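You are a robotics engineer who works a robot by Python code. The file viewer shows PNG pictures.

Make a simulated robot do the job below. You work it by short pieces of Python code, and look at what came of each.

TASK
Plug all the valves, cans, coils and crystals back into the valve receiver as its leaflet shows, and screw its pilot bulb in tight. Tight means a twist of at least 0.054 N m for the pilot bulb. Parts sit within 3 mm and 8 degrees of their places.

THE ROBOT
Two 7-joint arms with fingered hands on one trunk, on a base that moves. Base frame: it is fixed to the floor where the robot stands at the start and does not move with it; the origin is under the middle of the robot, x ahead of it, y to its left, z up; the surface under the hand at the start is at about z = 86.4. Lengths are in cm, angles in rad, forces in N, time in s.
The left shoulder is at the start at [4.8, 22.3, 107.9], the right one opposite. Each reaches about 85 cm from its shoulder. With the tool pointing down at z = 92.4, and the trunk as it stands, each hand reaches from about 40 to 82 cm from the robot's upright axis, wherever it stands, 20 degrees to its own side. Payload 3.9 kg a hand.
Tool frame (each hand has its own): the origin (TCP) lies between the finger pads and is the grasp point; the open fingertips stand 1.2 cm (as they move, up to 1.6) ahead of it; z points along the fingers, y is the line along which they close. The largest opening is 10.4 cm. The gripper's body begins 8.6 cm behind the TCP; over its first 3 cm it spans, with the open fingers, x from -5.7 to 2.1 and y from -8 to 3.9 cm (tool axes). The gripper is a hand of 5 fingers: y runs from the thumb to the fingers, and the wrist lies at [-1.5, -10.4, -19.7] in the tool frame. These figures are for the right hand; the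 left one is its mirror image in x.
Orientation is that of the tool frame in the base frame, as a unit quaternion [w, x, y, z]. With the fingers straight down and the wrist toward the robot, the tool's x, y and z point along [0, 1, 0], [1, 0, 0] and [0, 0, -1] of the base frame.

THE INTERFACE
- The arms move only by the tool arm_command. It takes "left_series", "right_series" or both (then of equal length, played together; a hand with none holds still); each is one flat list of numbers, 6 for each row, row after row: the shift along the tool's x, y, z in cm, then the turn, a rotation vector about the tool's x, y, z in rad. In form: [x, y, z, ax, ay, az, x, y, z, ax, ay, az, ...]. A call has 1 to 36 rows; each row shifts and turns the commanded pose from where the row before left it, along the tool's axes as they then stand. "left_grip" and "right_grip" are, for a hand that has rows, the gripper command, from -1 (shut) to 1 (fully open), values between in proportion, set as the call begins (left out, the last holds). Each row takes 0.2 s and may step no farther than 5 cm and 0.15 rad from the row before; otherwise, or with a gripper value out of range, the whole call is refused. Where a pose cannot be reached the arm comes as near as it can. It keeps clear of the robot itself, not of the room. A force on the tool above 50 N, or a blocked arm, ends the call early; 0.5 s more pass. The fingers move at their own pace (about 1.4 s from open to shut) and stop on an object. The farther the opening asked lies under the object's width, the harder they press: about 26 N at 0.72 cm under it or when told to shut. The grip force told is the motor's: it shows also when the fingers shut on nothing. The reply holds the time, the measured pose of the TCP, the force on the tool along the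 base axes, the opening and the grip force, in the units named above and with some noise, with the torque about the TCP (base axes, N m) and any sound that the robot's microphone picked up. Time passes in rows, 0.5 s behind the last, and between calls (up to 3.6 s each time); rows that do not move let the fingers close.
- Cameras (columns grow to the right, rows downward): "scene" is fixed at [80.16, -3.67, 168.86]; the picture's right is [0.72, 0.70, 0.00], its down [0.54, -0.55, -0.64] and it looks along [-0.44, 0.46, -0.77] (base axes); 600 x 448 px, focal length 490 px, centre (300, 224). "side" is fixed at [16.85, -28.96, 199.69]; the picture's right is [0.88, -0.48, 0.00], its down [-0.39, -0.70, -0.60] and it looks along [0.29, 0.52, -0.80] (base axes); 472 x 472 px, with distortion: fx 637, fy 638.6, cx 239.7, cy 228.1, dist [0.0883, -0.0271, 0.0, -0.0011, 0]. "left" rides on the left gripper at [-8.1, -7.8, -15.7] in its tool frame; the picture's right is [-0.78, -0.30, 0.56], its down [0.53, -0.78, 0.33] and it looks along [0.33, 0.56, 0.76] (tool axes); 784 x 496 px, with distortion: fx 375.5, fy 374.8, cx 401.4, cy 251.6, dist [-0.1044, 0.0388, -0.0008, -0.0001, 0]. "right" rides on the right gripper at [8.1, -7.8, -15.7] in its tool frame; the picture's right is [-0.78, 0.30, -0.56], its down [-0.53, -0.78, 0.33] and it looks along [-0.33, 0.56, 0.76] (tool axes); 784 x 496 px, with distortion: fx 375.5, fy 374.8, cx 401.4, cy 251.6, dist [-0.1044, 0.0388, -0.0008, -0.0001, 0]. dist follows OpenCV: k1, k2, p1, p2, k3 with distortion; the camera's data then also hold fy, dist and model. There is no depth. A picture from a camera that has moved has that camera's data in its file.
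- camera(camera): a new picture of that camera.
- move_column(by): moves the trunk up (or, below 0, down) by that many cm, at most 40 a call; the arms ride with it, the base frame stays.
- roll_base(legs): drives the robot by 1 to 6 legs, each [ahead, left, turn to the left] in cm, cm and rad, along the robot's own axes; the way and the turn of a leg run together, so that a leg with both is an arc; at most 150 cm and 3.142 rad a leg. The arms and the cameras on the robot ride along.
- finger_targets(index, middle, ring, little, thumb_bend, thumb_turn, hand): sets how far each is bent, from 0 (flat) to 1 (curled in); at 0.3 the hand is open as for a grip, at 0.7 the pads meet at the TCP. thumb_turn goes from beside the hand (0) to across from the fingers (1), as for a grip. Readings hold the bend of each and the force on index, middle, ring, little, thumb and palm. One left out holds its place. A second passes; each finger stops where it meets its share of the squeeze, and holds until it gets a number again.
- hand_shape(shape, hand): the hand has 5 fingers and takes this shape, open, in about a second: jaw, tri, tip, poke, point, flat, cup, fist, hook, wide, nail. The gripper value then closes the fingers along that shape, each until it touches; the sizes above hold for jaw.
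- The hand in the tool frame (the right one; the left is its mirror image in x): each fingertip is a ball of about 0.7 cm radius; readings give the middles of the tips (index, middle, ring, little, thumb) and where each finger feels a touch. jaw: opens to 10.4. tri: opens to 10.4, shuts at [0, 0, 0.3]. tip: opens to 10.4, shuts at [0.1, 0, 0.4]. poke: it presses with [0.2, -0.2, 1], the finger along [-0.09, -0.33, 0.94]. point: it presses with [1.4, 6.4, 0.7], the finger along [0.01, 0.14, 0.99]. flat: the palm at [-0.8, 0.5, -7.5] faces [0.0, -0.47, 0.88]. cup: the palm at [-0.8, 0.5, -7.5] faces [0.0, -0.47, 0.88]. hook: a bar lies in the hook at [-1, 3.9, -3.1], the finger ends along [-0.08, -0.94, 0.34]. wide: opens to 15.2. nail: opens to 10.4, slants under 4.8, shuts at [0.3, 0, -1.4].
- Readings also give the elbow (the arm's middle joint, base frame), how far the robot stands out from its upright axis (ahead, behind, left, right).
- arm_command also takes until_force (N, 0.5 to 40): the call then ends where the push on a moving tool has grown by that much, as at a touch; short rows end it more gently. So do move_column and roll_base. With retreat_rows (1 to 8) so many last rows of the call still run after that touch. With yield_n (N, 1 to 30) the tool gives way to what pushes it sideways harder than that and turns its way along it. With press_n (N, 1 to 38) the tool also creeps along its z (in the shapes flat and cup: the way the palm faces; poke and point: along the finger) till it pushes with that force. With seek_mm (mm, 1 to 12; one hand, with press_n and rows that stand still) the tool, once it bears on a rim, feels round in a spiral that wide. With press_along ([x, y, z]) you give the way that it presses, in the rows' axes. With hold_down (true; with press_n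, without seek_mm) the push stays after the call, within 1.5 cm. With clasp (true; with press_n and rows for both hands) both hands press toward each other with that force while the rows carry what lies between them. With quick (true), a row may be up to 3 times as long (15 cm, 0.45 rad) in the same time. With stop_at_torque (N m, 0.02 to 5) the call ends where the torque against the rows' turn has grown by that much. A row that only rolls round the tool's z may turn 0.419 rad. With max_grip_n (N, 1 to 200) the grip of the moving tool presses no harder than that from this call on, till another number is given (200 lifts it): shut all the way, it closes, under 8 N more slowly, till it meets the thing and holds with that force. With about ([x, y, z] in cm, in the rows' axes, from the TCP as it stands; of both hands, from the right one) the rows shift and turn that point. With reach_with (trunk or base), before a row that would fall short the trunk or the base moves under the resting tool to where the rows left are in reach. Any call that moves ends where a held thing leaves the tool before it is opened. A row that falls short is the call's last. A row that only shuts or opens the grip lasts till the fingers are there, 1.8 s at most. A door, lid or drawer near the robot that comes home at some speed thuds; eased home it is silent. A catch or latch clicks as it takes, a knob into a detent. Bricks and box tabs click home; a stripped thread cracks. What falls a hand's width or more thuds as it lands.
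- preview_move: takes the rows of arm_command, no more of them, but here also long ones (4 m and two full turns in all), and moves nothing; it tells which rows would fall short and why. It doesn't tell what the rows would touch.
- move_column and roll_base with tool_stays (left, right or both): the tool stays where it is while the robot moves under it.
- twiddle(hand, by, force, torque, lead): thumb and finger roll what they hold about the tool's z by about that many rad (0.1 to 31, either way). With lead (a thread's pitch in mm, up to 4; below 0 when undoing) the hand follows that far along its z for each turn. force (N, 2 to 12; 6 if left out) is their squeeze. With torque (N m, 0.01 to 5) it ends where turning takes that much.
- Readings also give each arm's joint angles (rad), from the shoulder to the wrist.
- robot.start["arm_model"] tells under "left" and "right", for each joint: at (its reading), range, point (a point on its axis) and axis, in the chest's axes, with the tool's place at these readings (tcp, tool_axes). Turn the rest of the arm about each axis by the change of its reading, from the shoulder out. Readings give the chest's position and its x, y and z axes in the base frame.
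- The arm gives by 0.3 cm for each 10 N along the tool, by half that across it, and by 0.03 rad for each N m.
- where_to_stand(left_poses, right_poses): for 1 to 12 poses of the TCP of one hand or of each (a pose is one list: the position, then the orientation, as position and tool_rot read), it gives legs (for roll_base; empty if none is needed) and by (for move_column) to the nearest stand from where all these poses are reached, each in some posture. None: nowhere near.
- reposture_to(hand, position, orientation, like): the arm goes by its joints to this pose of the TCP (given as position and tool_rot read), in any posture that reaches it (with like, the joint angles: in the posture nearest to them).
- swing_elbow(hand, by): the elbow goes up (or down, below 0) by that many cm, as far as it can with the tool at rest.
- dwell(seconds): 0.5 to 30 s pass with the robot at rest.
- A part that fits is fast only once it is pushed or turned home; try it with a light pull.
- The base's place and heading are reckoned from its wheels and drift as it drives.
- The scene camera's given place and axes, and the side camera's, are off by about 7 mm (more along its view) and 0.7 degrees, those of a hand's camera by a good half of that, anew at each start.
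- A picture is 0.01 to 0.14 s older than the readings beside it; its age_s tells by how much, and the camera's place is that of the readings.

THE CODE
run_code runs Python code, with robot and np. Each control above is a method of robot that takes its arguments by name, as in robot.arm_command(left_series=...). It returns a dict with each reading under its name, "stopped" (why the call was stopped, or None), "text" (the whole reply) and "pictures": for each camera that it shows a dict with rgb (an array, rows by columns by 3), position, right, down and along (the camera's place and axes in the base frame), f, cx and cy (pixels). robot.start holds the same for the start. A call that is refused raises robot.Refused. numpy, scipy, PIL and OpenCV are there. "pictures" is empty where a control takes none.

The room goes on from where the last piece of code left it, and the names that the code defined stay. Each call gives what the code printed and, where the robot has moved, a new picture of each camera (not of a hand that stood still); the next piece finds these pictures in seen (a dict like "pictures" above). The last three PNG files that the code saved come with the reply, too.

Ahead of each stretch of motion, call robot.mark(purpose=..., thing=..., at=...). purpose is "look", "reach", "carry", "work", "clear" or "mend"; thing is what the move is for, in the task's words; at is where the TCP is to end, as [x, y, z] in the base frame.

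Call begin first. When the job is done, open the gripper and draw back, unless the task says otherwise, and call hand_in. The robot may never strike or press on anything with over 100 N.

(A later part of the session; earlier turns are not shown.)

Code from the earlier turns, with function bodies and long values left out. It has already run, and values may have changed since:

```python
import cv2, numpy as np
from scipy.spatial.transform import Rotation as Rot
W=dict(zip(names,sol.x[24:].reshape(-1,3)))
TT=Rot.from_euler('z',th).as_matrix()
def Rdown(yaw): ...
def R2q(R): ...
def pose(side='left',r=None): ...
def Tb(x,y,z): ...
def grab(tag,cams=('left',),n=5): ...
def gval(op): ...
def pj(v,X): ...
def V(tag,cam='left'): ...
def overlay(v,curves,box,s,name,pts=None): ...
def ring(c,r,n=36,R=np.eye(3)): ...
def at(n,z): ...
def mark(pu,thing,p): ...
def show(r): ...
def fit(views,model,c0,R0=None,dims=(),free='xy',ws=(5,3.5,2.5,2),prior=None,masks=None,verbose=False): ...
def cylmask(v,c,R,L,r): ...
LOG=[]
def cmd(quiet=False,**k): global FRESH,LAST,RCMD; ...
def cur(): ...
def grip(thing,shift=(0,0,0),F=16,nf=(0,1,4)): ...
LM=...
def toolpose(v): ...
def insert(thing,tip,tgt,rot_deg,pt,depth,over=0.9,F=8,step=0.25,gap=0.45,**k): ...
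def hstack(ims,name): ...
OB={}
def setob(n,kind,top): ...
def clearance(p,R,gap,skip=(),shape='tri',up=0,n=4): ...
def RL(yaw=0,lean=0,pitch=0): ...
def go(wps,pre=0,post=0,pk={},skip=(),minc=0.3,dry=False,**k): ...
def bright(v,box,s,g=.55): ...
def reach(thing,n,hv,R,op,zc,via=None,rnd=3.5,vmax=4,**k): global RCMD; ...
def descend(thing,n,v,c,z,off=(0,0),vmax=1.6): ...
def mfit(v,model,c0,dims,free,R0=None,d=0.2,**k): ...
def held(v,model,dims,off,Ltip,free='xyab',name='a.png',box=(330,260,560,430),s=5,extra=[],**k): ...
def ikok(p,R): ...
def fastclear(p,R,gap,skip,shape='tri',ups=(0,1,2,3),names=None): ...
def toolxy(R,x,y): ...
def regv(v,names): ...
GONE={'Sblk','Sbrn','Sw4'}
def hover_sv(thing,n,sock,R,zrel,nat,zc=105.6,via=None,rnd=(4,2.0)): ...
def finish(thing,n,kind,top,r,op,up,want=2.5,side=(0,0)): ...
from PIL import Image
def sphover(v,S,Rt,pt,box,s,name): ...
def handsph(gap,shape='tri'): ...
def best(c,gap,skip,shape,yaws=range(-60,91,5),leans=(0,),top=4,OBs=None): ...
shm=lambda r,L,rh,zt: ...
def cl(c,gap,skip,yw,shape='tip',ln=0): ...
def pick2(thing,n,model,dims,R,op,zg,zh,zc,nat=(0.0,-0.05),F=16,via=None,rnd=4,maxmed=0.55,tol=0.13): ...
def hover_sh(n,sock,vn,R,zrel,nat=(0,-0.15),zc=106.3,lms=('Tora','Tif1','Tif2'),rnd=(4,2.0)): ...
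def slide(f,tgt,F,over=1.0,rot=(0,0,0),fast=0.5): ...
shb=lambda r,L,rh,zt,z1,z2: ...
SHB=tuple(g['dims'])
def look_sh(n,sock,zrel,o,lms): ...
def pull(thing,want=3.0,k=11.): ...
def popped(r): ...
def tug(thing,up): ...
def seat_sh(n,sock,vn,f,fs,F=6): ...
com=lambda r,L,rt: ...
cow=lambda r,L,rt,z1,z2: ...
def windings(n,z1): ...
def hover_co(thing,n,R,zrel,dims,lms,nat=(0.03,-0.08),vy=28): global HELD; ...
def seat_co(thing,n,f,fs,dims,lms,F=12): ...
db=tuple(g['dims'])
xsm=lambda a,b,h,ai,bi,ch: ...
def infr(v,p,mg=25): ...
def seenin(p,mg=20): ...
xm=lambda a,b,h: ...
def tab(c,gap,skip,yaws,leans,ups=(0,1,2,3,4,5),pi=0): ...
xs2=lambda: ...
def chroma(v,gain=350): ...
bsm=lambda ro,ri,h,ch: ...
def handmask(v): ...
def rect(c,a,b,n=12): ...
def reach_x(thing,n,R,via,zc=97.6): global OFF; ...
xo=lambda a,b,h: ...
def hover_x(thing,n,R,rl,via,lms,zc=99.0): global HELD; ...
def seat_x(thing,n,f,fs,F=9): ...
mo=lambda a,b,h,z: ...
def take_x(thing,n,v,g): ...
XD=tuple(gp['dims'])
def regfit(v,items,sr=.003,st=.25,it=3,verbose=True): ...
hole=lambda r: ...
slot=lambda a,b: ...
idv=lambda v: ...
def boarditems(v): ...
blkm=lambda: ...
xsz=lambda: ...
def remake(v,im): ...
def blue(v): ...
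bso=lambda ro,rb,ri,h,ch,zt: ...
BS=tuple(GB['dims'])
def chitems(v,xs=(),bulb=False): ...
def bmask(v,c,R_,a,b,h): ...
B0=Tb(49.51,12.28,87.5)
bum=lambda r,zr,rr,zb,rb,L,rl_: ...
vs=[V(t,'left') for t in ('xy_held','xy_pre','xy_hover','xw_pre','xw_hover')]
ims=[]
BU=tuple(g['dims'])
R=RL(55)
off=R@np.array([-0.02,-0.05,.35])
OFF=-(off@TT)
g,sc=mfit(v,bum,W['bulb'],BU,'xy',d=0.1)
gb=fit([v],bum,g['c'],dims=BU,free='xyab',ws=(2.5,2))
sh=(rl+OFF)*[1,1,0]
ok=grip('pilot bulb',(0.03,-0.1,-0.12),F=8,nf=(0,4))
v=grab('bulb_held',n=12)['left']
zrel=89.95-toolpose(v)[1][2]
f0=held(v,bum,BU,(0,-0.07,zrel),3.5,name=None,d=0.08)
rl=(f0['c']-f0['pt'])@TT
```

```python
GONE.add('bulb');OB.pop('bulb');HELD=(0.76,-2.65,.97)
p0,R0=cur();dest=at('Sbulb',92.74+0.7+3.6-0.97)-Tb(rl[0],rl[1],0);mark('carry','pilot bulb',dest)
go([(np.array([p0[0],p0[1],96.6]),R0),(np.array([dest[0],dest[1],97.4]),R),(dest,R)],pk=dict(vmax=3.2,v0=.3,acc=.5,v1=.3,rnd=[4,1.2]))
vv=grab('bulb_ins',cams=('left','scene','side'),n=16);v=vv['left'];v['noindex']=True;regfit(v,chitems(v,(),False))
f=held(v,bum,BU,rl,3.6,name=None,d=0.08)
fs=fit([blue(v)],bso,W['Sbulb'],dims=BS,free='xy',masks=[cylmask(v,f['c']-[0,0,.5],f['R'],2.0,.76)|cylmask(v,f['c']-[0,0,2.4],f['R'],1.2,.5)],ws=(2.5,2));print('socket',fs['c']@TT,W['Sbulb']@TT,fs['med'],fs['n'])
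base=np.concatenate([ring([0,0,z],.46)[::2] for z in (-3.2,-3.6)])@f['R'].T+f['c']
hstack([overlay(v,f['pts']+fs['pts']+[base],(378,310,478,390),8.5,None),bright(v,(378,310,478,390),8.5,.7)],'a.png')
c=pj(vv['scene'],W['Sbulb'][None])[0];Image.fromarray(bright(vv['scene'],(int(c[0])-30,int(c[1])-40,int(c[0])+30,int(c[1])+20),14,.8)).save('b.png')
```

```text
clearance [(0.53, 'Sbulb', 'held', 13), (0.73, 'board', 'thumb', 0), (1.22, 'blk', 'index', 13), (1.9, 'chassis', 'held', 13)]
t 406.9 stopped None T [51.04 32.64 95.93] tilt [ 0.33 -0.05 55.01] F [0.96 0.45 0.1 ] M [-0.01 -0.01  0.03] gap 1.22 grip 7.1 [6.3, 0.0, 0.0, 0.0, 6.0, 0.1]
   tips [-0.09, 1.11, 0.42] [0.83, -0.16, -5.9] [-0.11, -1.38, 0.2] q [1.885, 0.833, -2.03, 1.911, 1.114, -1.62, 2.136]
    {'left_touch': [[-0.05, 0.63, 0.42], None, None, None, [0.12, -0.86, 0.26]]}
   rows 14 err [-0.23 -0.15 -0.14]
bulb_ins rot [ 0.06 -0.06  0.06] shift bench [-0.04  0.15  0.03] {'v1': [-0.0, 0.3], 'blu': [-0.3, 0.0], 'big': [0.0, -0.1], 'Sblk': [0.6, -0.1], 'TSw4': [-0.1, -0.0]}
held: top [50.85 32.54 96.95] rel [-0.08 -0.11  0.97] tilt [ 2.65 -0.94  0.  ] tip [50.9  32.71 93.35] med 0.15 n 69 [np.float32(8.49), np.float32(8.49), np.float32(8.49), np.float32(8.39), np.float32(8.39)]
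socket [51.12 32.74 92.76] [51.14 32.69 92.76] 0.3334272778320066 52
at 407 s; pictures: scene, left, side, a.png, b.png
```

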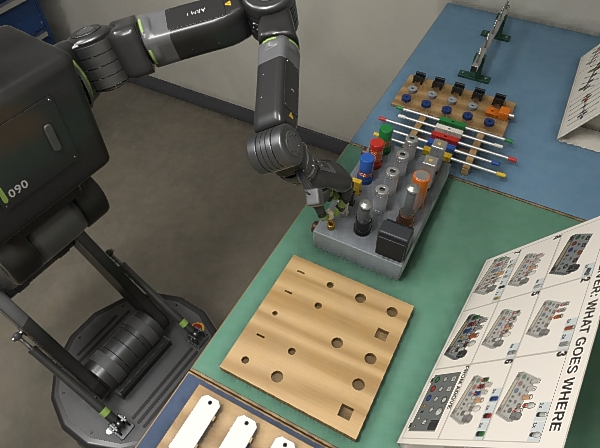

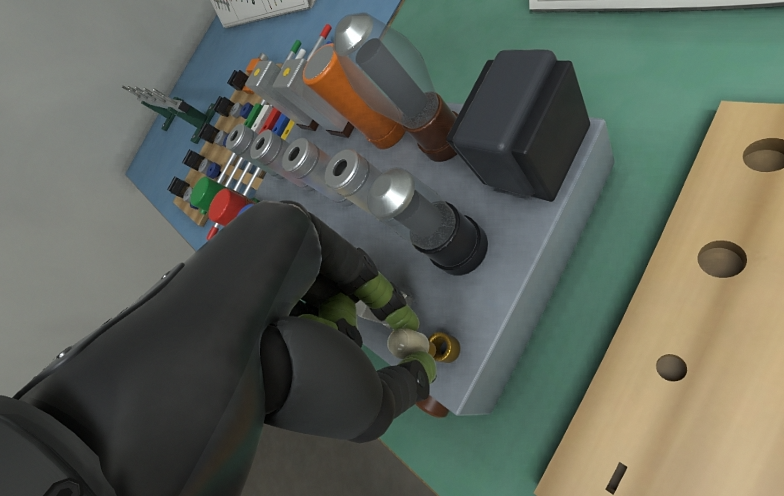

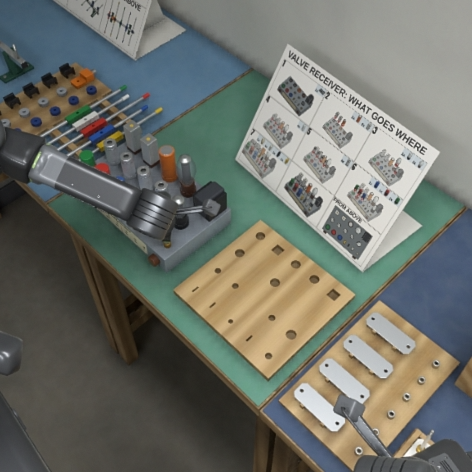

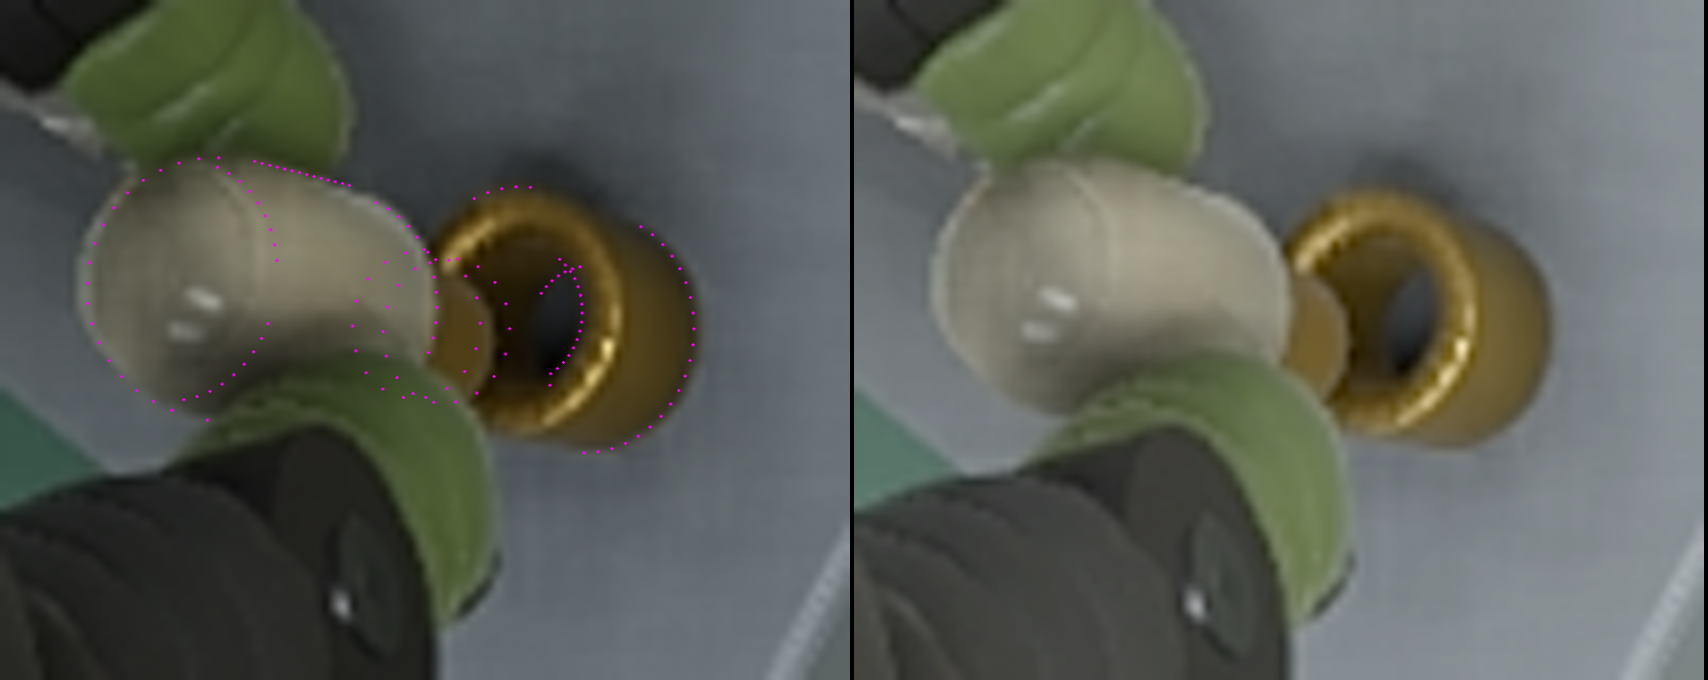

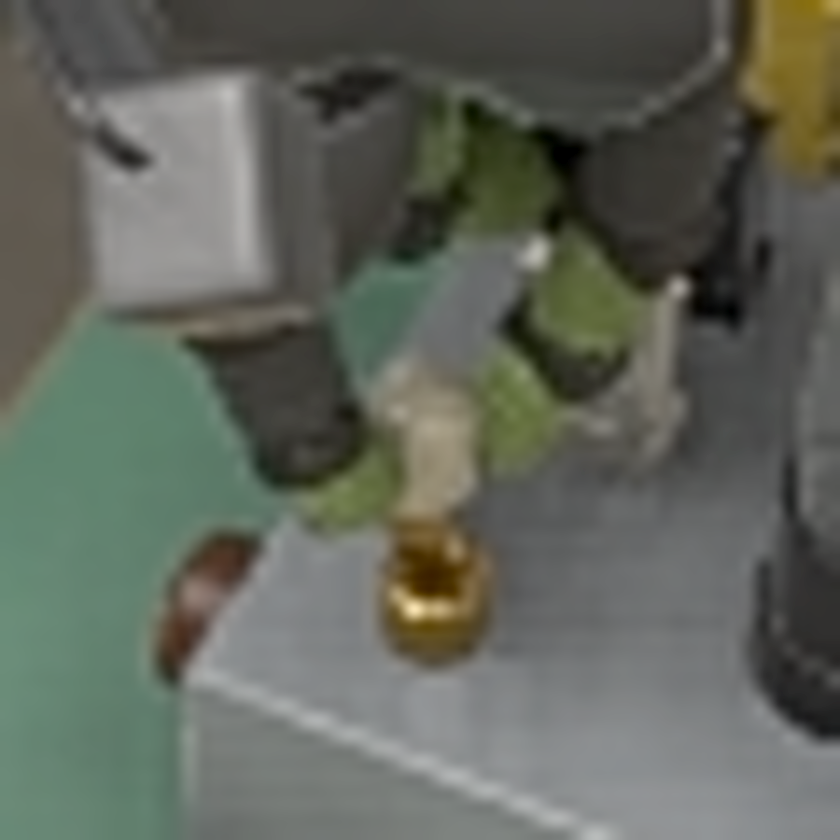

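```python
regfit(v,chitems(v,(),False)[:-2]+[('TSw4',idv,shb,SHB,at('Sw4',97.7),None),('Tora',idv,LM['Tora'][0],(),W['Tora'],None),('Sbulb',blue,bso,BS,W['Sbulb'],[cylmask(v,f['c']-[0,0,.5],f['R'],2.0,.76)|cylmask(v,f['c']-[0,0,2.4],f['R'],1.2,.5)])])
pt=toolpose(v)[1]
bub=lambda rb,Lb:[('s',-.9,-2.0,.75,.75),('c',-2.2,.69,'near'),('b',-.8,.76,0.1),('c',-Lb,rb,'near')]
f=fit([v],bub,pt+Tb(-.08,-.04,.97),dims=(.45,3.4),free='xy01',ws=(2,1.5),prior={'0':.03});print(f['c']@TT,(f['c']-pt)@TT,f['dims'],f['med'])
f2=fit([v],bub,f['c'],dims=f['dims'],free='xyab',ws=(2,1.5));print(f2['c']@TT,np.degrees(f2['x'][3:5]),f2['med'])
fs=fit([blue(v)],bso,W['Sbulb'],dims=BS,free='xy',masks=[cylmask(v,f['c']-[0,0,.5],TT,2.0,.76)|cylmask(v,f['c']-[0,0,2.4],TT,1.1,.5)],ws=(2.5,2));print('socket',fs['c']@TT,fs['med'])
overlay(v,f['pts']+fs['pts'],(378,310,478,390),10,'a.png');
f['pt']=pt;f['tip']=f['c']-[0,0,f['dims'][1]]
```

```text
bulb_ins rot [ 0.1  -0.1   0.02] shift bench [-0.05  0.13  0.01] {'v1': [-0.1, 0.3], 'blu': [-0.3, -0.0], 'big': [0.1, -0.1], 'TSw4': [-0.1, -0.2], 'Sbulb': [0.6, 0.0]}
[50.86 32.6  96.94] [-0.06 -0.04  0.97] [0.42 3.39] 0.12525774307638507
[50.87 32.61 96.94] [-0.29  0.47] 0.12316380819594962
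socket [51.13 32.72 92.76] 0.37060648204776964
at 407 s; pictures: a.png
```

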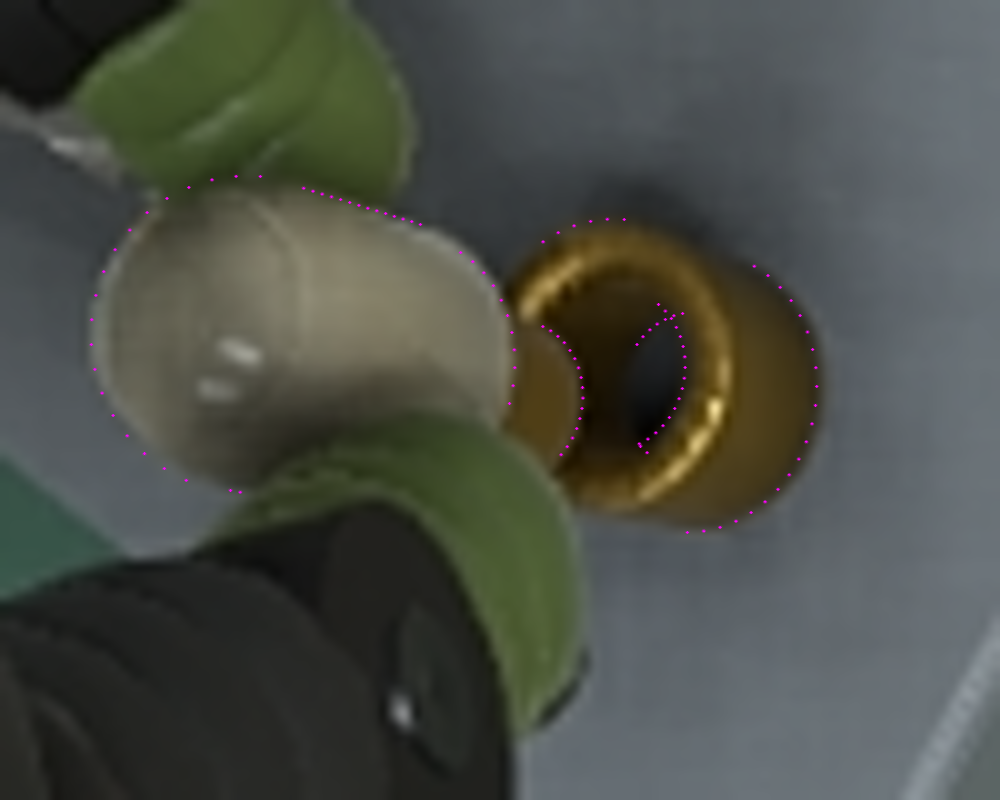

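```python
r=insert('pilot bulb',f['tip'],(fs['c']+W['Sbulb'])/2,(0,0,0),f['pt'],0.5,F=2.5,over=0.8,step=0.15,gap=0.3)
def seebulb(tag,name='a.png',z0=None):
    v=grab(tag,n=12)['left'];v['noindex']=True
    regfit(v,[i for i in chitems(v,(),False) if i[0]!='Sblk']+[('TSw3',idv,shb,SHB,at('Sw3',97.7),None)])
    pt=toolpose(v)[1];z0=pt[2]+.97 if z0 is None else z0
    mo=lambda:[('s',-.9,-2.0,.75,.75),('c',-2.2,.69,'near'),('b',-.8,.76,0.1)]
    g=fit([v],mo,at('Sbulb',z0),free='xz',ws=(3,2,1.5));print('bulb top',g['c']@TT,'rel',(g['c']-pt)@TT,'TCP',pt@TT,g['med'])
    hstack([overlay(v,g['pts']+[ring(W['Sbulb']-[0,0,1.18],.81),ring(W['Sbulb']-[0,0,.1],.83)],(378,305,468,385),9,None),bright(v,(378,305,468,385),9,.7)],name)
    return g,v
g,v=seebulb('bulb_low')
```

```text
shift [ 0.28  0.1  -0.78] seat TCP z about 94.68
t 409.6 stopped stopped in row 11 (left hand): the force on the tool changed by as much as was asked; the commanded pose now lies on the row's line, as far along as the tool got T [51.38 32.75 94.61] tilt [ 0.33 -0.05 55.01] F [ 0.78 -1.27  1.1 ] M [ 0.01 -0.03  0.  ] gap 1.01 grip 6.0 [4.2, 0.0, 0.1, 0.0, 4.1, 0.1]
   tips [-0.09, 1.11, 0.42] [0.88, -0.3, -5.53] [-0.13, -1.4, 0.27] q [1.854, 0.826, -2.033, 1.892, 1.089, -1.599, 2.142]
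    ["stopped in row 11 (left hand): the force on the tool changed by as much as was asked; the commanded pose now lies on the row's line, as far along as the tool got"]
    {'left_touch': [[0.08, 0.6, 0.5], None, None, None, [-0.07, -0.82, 0.25]], 'stopped in row 11 (left hand)': "the force on the tool changed by as much as was asked; the commanded pose now lies on the row's line, as far along as the tool got"}
bulb_low rot [ 0.01 -0.04  0.1 ] shift bench [-0.08  0.03  0.18] {'v1': [0.0, 0.2], 'blu': [-0.1, -0.1], 'TSw4': [0.1, -0.0], 'TSw3': [-0.0, -0.1]}
bulb top [51.14 32.69 95.73] rel [-0.14 -0.03  1.02] TCP [51.28 32.72 94.71] 0.1324780418905218
at 410 s; pictures: scene, left, side, a.png
```

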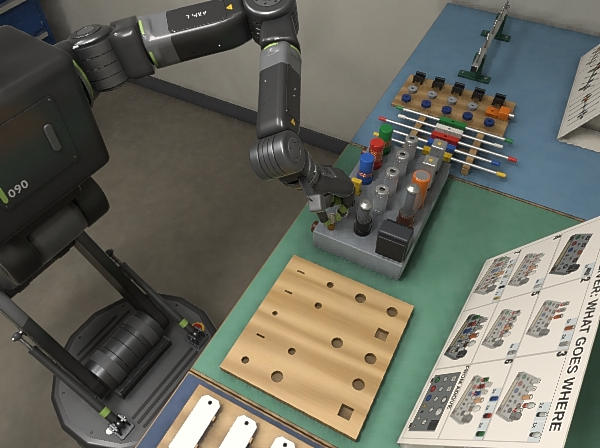

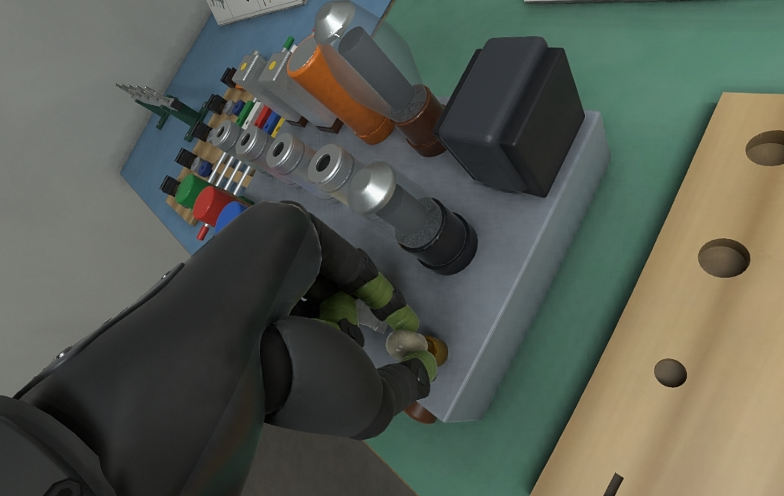

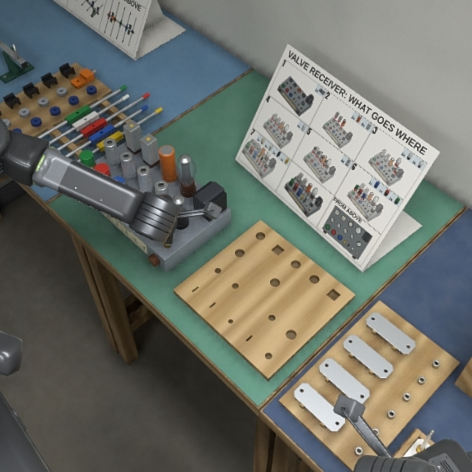

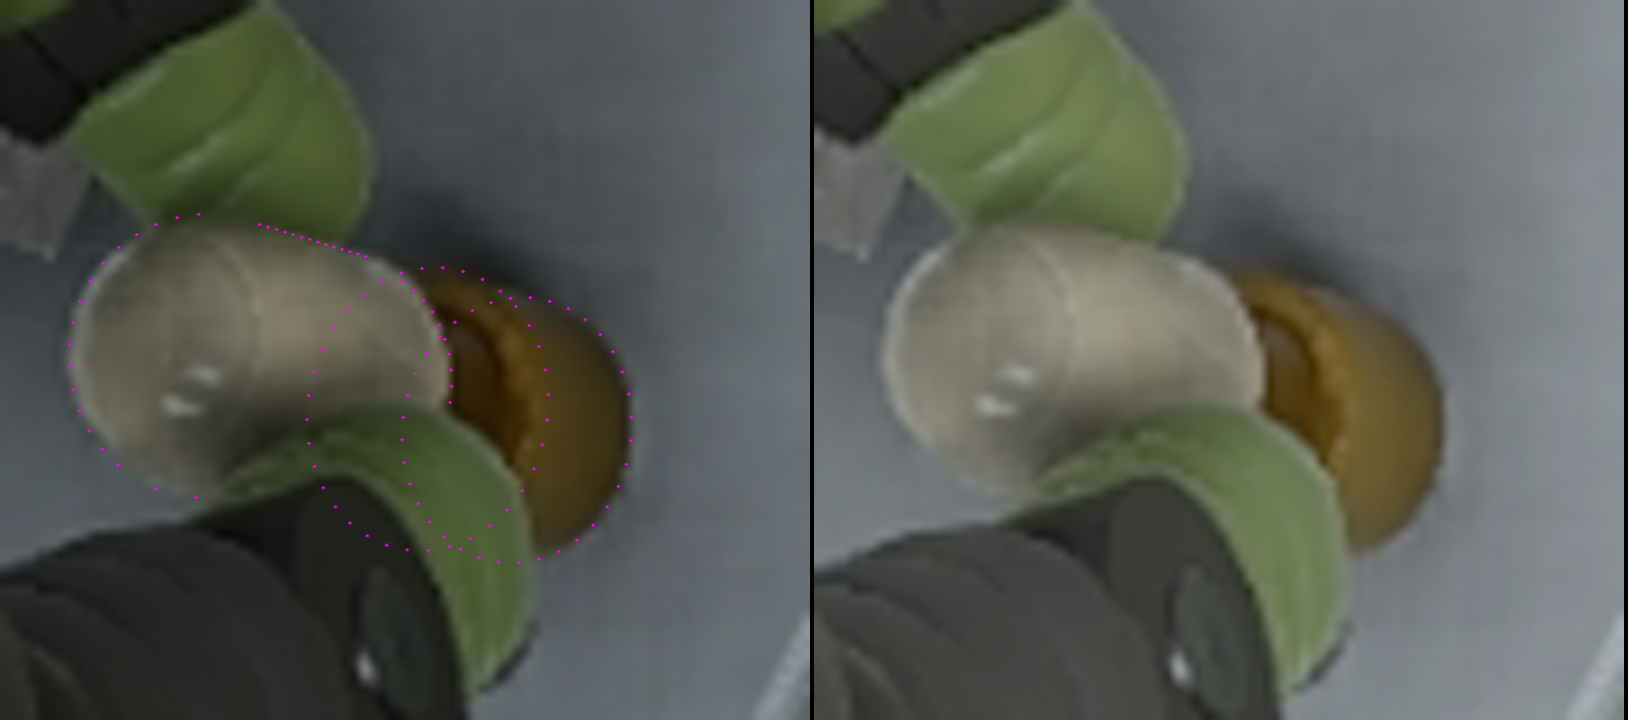

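```python
mark('work','pilot bulb',cur()[0]+Tb(0,0,-0.2))
r=robot.twiddle(hand='left',by=6.3,force=6,torque=0.07,lead=1.8);LAST=r;LOG.append(({'twiddle':1},{a:b for a,b in r.items() if a!='pictures'}));show(r)
g,v=seebulb('bulb_t1',z0=95.55)
```

```text
t 434.0 stopped None T [51.39 32.85 94.5 ] tilt [ 0.33 -0.05 55.01] F [-0.25 -0.14 -0.6 ] M [ 0.03 -0.01 -0.01] gap 2.05 grip 0.1 [0.0, 0.0, 0.0, 0.0, 0.1, 0.0]
   tips [-0.07, 1.55, 0.4] [0.87, -0.27, -4.82] [-0.18, -1.92, 0.3] q [1.85, 0.827, -2.035, 1.894, 1.086, -1.599, 2.145]
    ['fingers rolled: 6.318', 'strokes: 12']
    {'fingers rolled': 6.318, 'strokes': 12}
bulb_t1 rot [ 0.01 -0.04  0.18] shift bench [-0.08  0.03  0.07] {'v1': [0.1, 0.3], 'blu': [-0.1, -0.1], 'TSw4': [0.1, 0.0], 'TSw3': [-0.0, -0.1]}
bulb top [51.15 32.69 95.47] rel [-0.05 -0.09  0.95] TCP [51.2  32.78 94.51] 0.22519117059022842
at 434 s; pictures: scene, left, side, a.png
```

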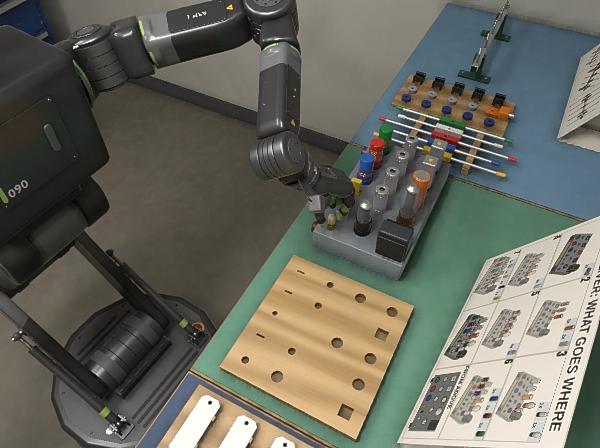

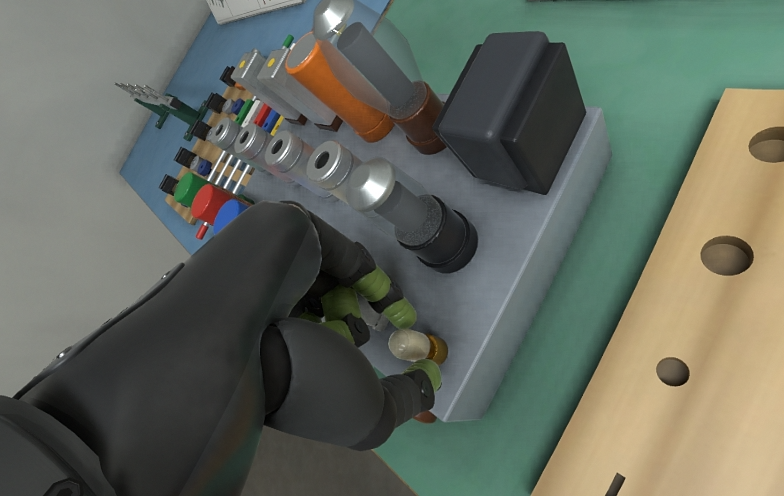

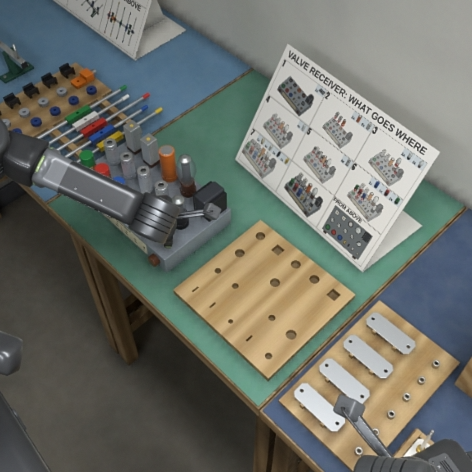

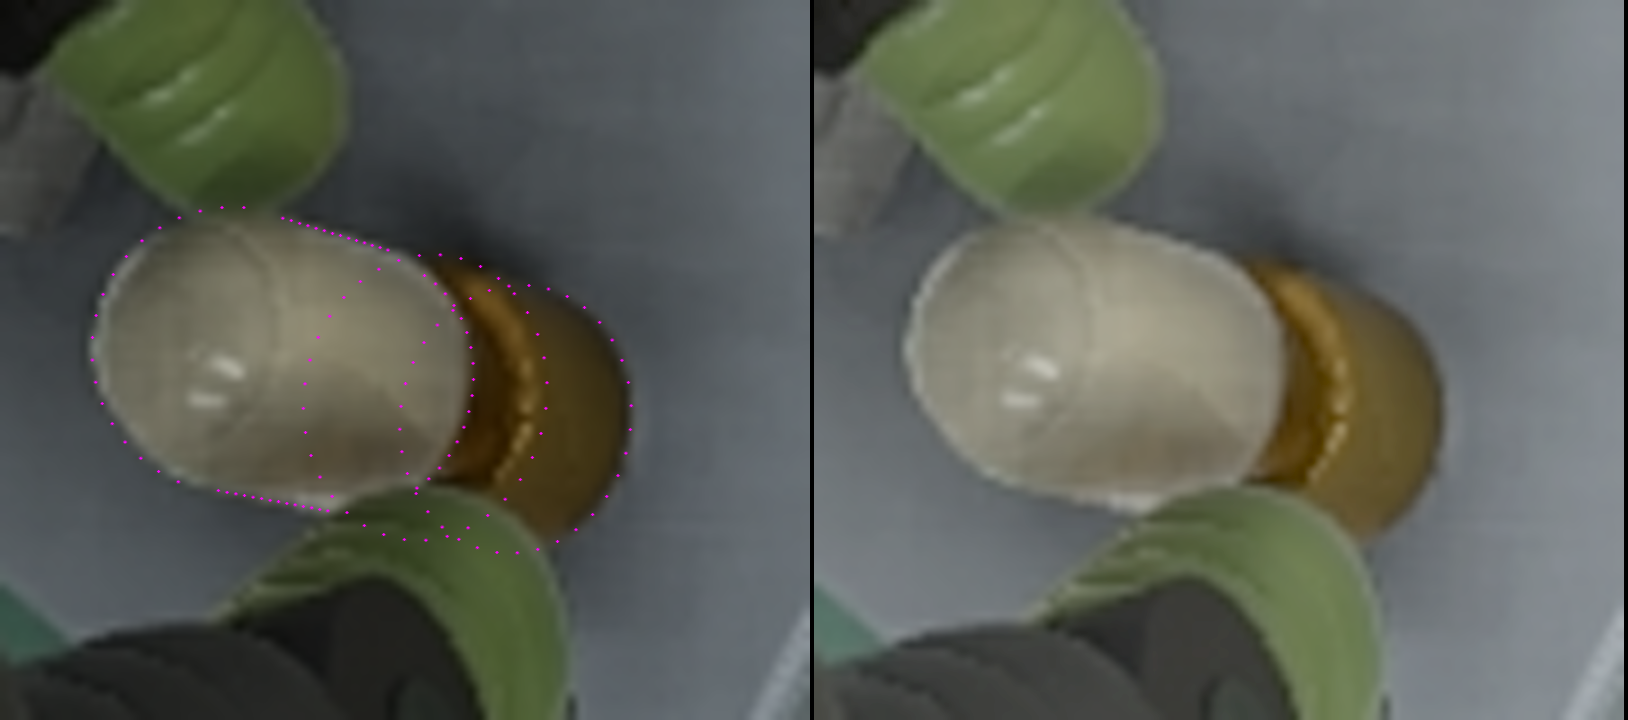

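```python
mark('work','pilot bulb',cur()[0]+Tb(0,0,-0.27))
r=robot.twiddle(hand='left',by=13,force=7,torque=0.07,lead=2.0);LAST=r;LOG.append(({'twiddle':2},{a:b for a,b in r.items() if a!='pictures'}));show(r);print(r['text'][-600:])
g,v=seebulb('bulb_t2',z0=95.25)
```

```text
t 515.5 stopped the twist at the wrist rose to the torque asked for T [51.4  32.72 94.02] tilt [ 0.36 -0.05 93.94] F [-0.62  0.39  0.  ] M [-0.01 -0.02  0.01] gap 3.16 grip 0.0 [0.0, 0.1, 0.1, 0.1, 0.1, 0.1]
   tips [-0.01, 2.29, 0.44] [0.85, -0.36, -4.67] [-0.18, -2.26, 0.26] q [1.777, 0.654, -1.977, 1.597, 1.391, -1.84, 2.621]
    ['fingers rolled: 12.776', 'strokes: 23', 'stopped: the twist at the wrist rose to the torque asked for']
    {'fingers rolled': 12.776, 'strokes': 23}
, 0.0, 0.0, 0.1, 0.1]
right_fingertips: [[0.62, 5.89, 0.28], [-1.12, 5.9, 0.39], [-2.9, 5.91, -0.06], [-4.32, 5.7, -1.94], [0.0, -5.94, 0.19]]
right_joint angles: [1.955, 1.304, -1.525, 2.035, -1.827, 1.478, -2.229]
right_elbow: [20.64, -43.14, 122.19]
trunk travel left (down, up): [-30.2, 9.0]
robot x, y, heading: [-1.31, 7.08, 0.188]
stands out: [54.0, 36.6, 48.5, 60.3]
chest position: [-3.25, 6.33, 118.76]
chest axes: [[0.9807, 0.193, -0.0317], [-0.1931, 0.9812, 0.0007], [0.0313, 0.0054, 0.9995]]
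fingers rolled: 12.776
strokes: 23
stopped: the twist at the wrist rose to the torque asked for
bulb_t2 rot [-0.01 -0.02 -0.02] shift bench [-0.11  0.01  0.05] {'TSw4': [0.0, -0.0], 'TSw3': [-0.0, 0.0]}
bulb top [51.18 32.69 95.22] rel [-0.02  0.1   1.08] TCP [51.21 32.58 94.14] 0.22332421292938714
at 516 s; pictures: scene, left, side, a.png
```

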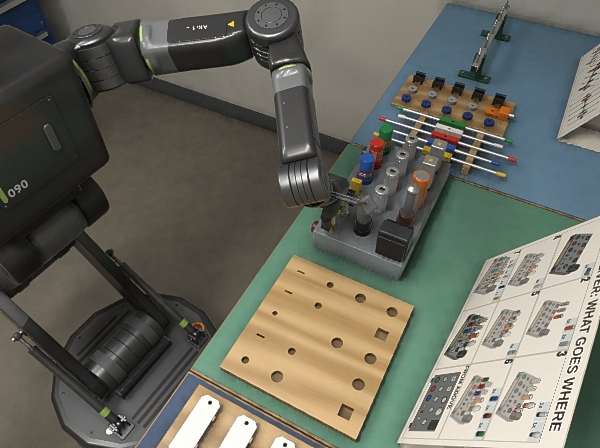

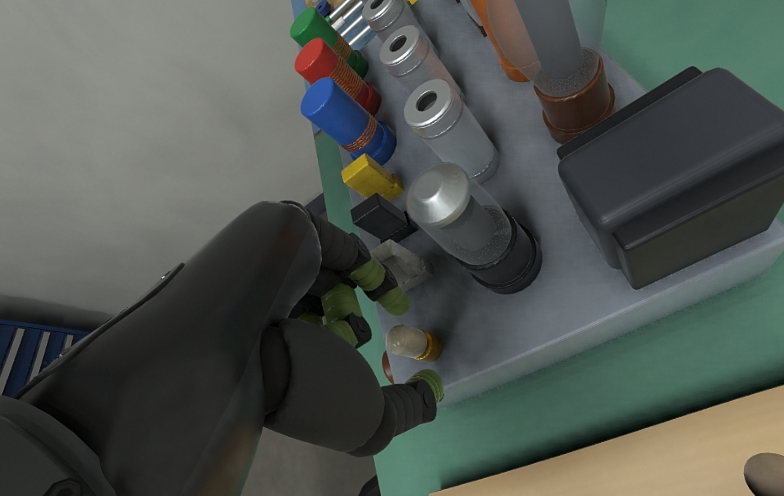

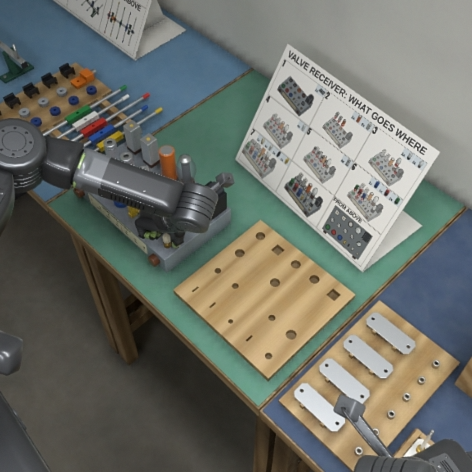

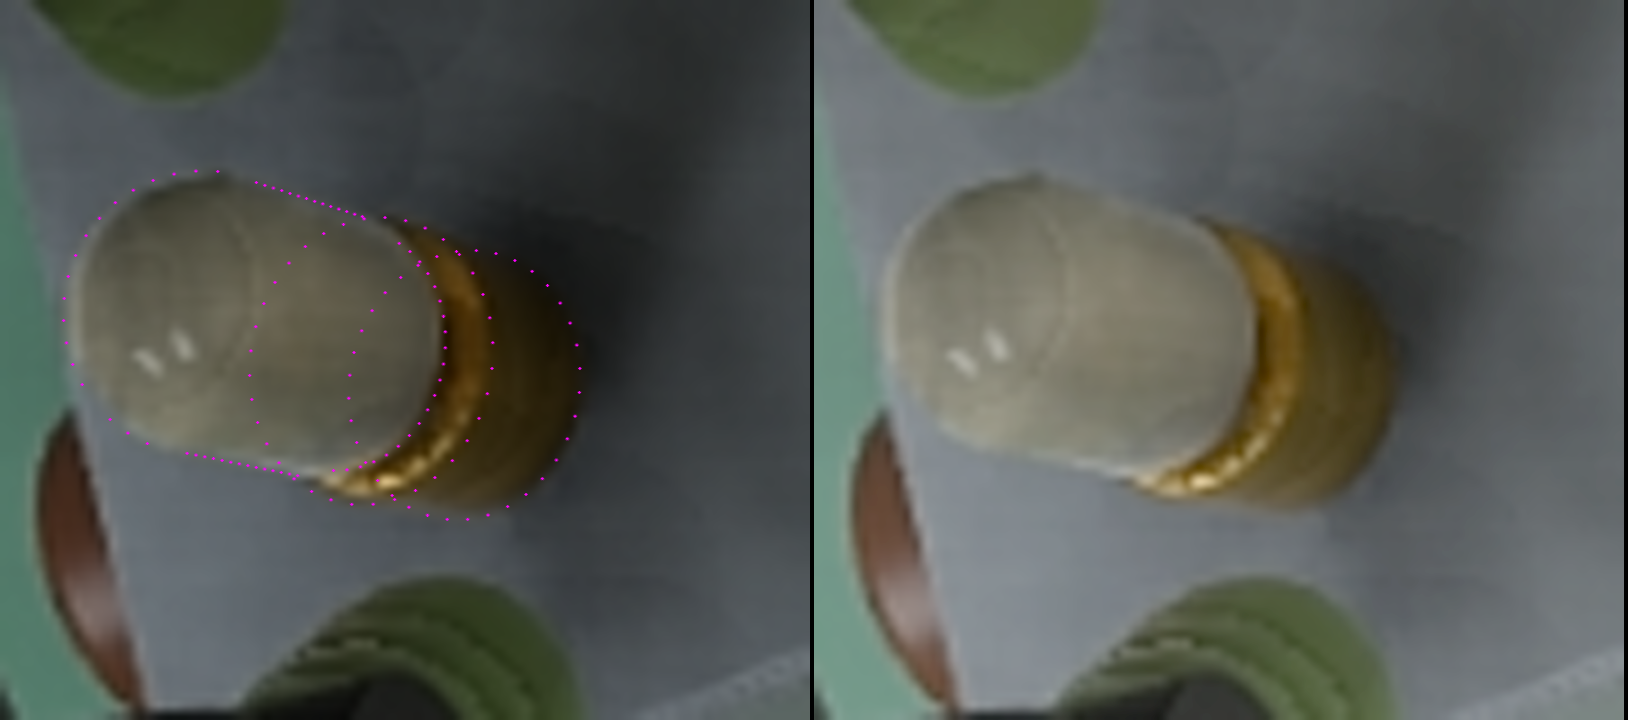

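```python
vv=grab('bulb_chk',cams=('left','scene'),n=20);v=vv['left']
regfit(v,[('Sblk',idv,blkm,(),at('Sblk',92.61),None),('TSw4',idv,shb,SHB,at('Sw4',97.7),None),('TSw3',idv,shb,SHB,at('Sw3',97.7),None),('Sbrn',idv,blkm,(),at('Sbrn',92.61),None),('blu',idv,cow,db,at('Sblu',97.97),None),('Sbulb',blue,lambda:[('c',-1.18,.81,'near')],(),W['Sbulb'],None)])
P=[]
for n in ('xw','xb','xy'):
    g=fit([v],xo,at('S'+n,95.16),dims=XD,free='xyc',ws=(2.5,2));print(n,g['c']@TT,np.degrees(g['x'][5]),g['med'],g['n'])
    P+=[rect(at('S'+n,95.16),1.03,.53,6),rect(at('S'+n,92.34),1.19,.595,6)]
hstack([overlay(v,P,(325,145,455,325),6.5,None),bright(v,(325,145,455,325),6.5,.6)],'a.png')
Rt,pt=toolpose(v);print(clearance(pt,Rt,3.16,('Sbulb',),'tip',n=4))
print([ (l['clock'],l.get('heard')) for k,l in LOG[-4:]])
```

```text
bulb_chk rot [-0.05  0.08  0.01] shift bench [-0.12  0.02  0.09] {'Sblk': [0.3, 0.0], 'TSw4': [-0.1, -0.0], 'TSw3': [-0.2, 0.0], 'blu': [0.4, 0.0], 'Sbulb': [-0.2, -0.0]}
xw [51.56 37.15 95.16] 3.7251487814325324 0.1650344023973705 30
xb [51.54 40.55 95.16] -1.6880285768095598 0.19755817748373877 49
xy [51.54 44.02 95.16] 0.9847943643375087 0.13509624305930149 57
[(0.06, 'xw', 'index'), (1.54, 'chassis', 'thumb'), (2.7, 'blk', 'index'), (3.24, 'Sbulb', 'middle')]
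[(406.9, None), (409.6, None), (434.0, None), (515.5, None)]
at 516 s; pictures: a.png
```

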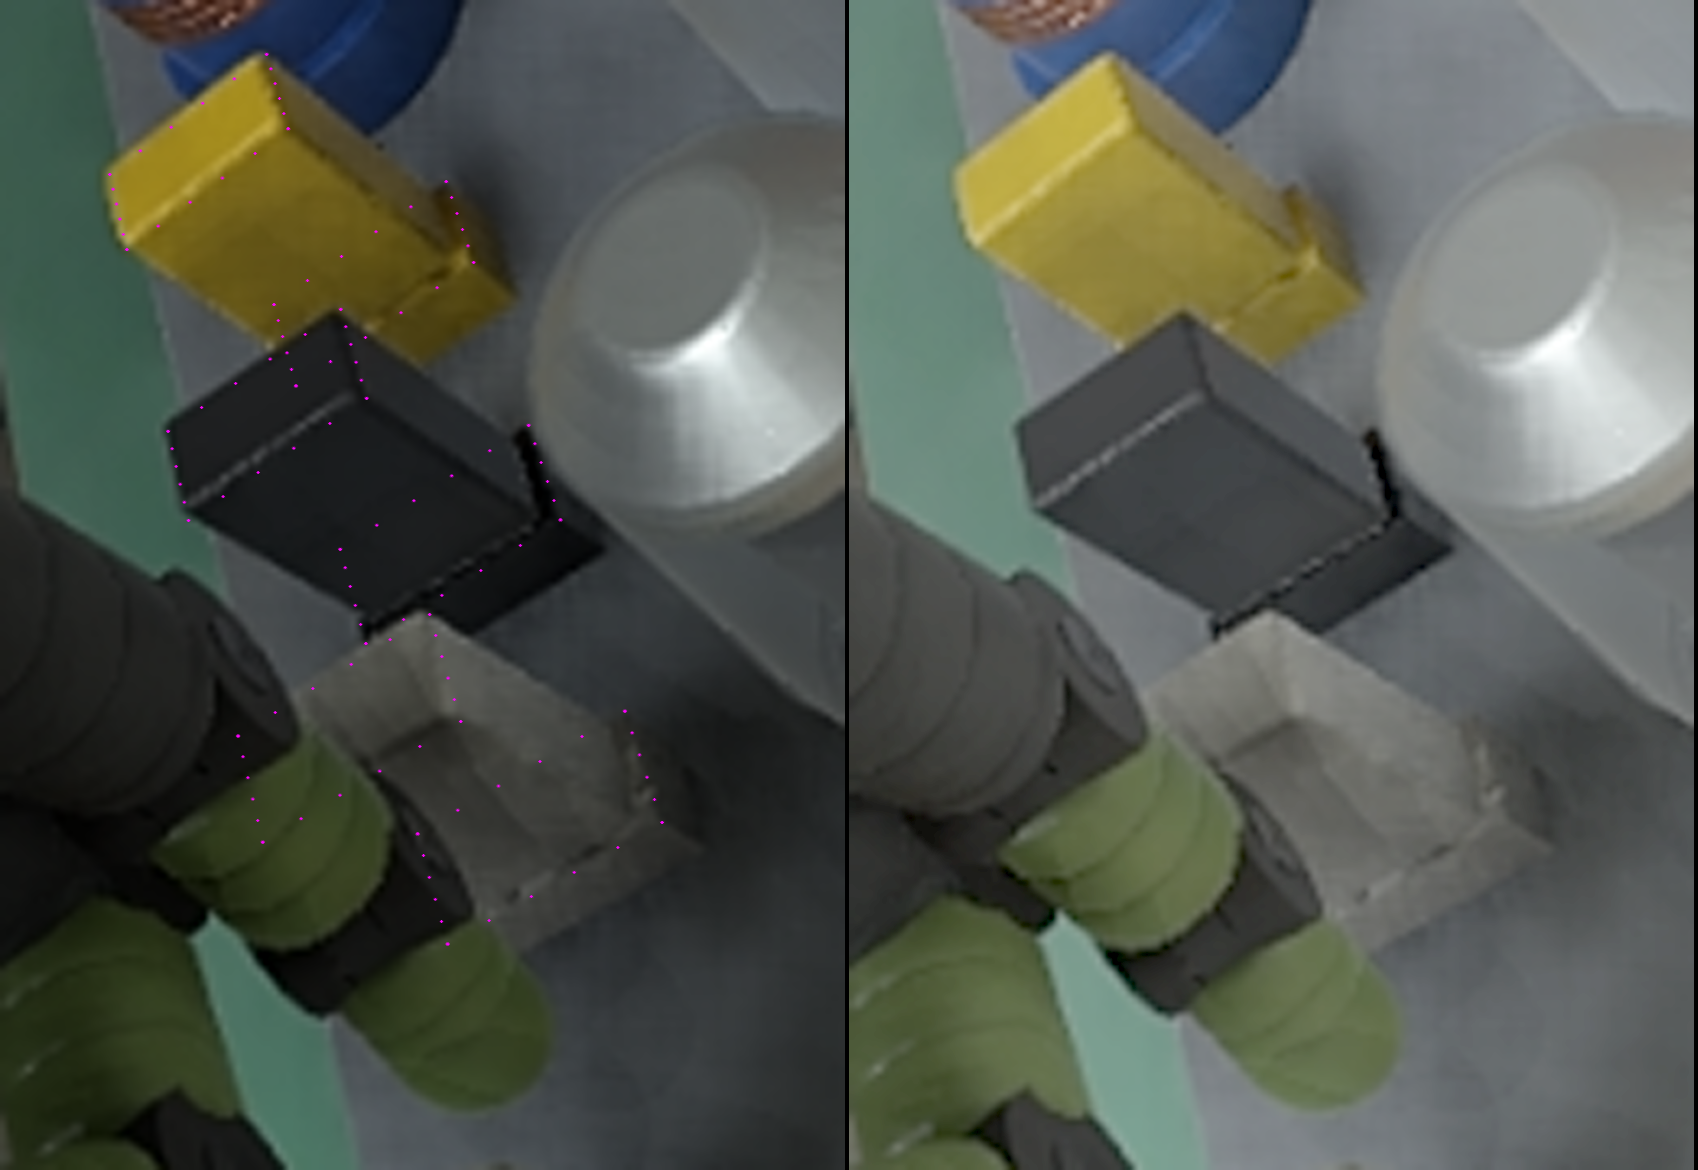

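```python
RCMD=pose()[1];mark('work','pilot bulb',cur()[0])
r=cmd(left_series=[0.]*6,left_grip=-1,max_grip_n=15)
assert min(r['left_finger forces'][0],r['left_finger forces'][4])>3
y0=np.degrees(Rot.from_matrix(TT.T@cur()[1]@Rdown(0).T).as_rotvec())[2]
r=cmd(left_series=[0,0,0,0,0,0.02]*22,stop_at_torque=0.07)
print('turned',y0-np.degrees(Rot.from_matrix(TT.T@cur()[1]@Rdown(0).T).as_rotvec())[2],r['left_moment'])
```

```text
t 517.5 stopped None T [51.45 32.74 94.01] tilt [ 0.26 -0.13 93.94] F [ 2.47 -0.09 -0.1 ] M [0.02 0.02 0.03] gap 0.75 grip 14.9 [11.8, 0.1, 0.0, 0.0, 12.4, 0.0]
   tips [-0.69, 0.78, 0.39] [0.92, -0.32, -5.31] [0.09, -1.12, 0.21] q [1.777, 0.656, -1.977, 1.599, 1.391, -1.841, 2.623]
    {'left_mean force': [0.34, 0.4, 0.23], 'left_touch': [[-0.44, 0.42, 0.34], None, None, None, [0.1, -0.61, 0.22]]}
t 522.2 stopped None T [51.69 33.02 94.13] tilt [ 0.22 -0.29 69.43] F [9.66 5.33 0.3 ] M [-0.02 -0.06  0.  ] gap 0.01 grip 14.7 [0.0, 0.1, 0.1, 0.0, 0.1, 0.1]
   tips [-0.22, 0.55, 0.41] [0.84, -0.19, -5.83] [-0.92, 0.0, 0.08] q [1.827, 0.754, -2.03, 1.794, 1.189, -1.688, 2.337]
turned 25.210060255111998 [0.0, -0.06, 0.0]
at 522 s; pictures: scene, left, side
```

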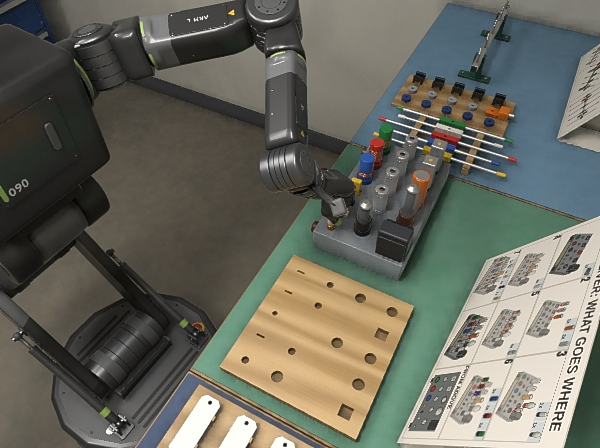

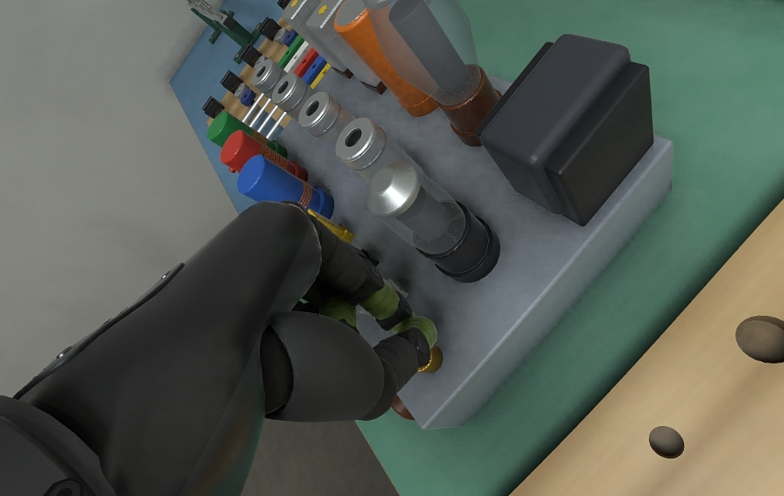

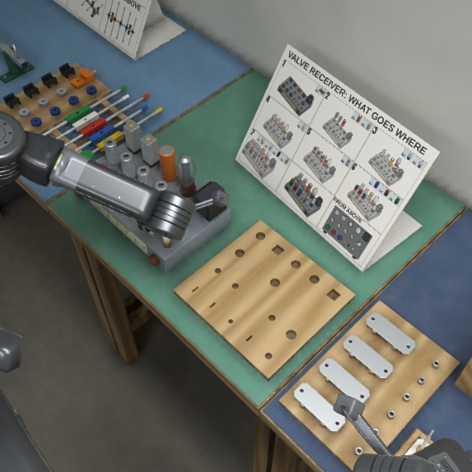

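```python
mark('mend','pilot bulb',cur()[0])
r=cmd(left_series=[0.]*6,left_grip=gval(2.5))
g,v=seebulb('bulb_t3',z0=95.22)
g2=fit([v],lambda:[('s',-.9,-2.0,.75,.75),('c',-2.2,.69,'near'),('b',-.8,.76,0.1)],at('Sbulb',95.2),free='xyab',ws=(3,2,1.5));print(g2['c']@TT,np.degrees(g2['x'][3:5]),g2['med'],'in tool',toolpose(v)[0].T@(g2['c']-toolpose(v)[1]))
```

```text
t 524.6 stopped None T [51.86 33.18 94.24] tilt [ 0.2  -0.46 69.54] F [0.55 0.47 0.2 ] M [-0.    0.02  0.03] gap 2.6 grip 0.0 [0.1, 0.0, 0.0, 0.0, 0.1, 0.0]
   tips [-0.06, 1.9, 0.41] [0.92, -0.36, -4.79] [0.0, -2.16, 0.27] q [1.826, 0.752, -2.03, 1.784, 1.189, -1.686, 2.332]
    {'left_mean force': [1.84, 1.06, -0.48]}
bulb_t3 rot [0.04 0.06 0.12] shift bench [-0.    0.11  0.02] {'v1': [-0.2, 0.1], 'blu': [0.1, -0.1], 'TSw4': [0.1, -0.0], 'TSw3': [0.0, 0.0]}
bulb top [51.15 32.69 95.23] rel [-0.44 -0.38  0.96] TCP [51.59 33.07 94.26] 0.12267771042479529
[51.16 32.69 95.2 ] [0.66 0.51] 0.16800922124708828 in tool [ 0.28 -0.5  -0.94]
at 525 s; pictures: scene, left, side, a.png
```

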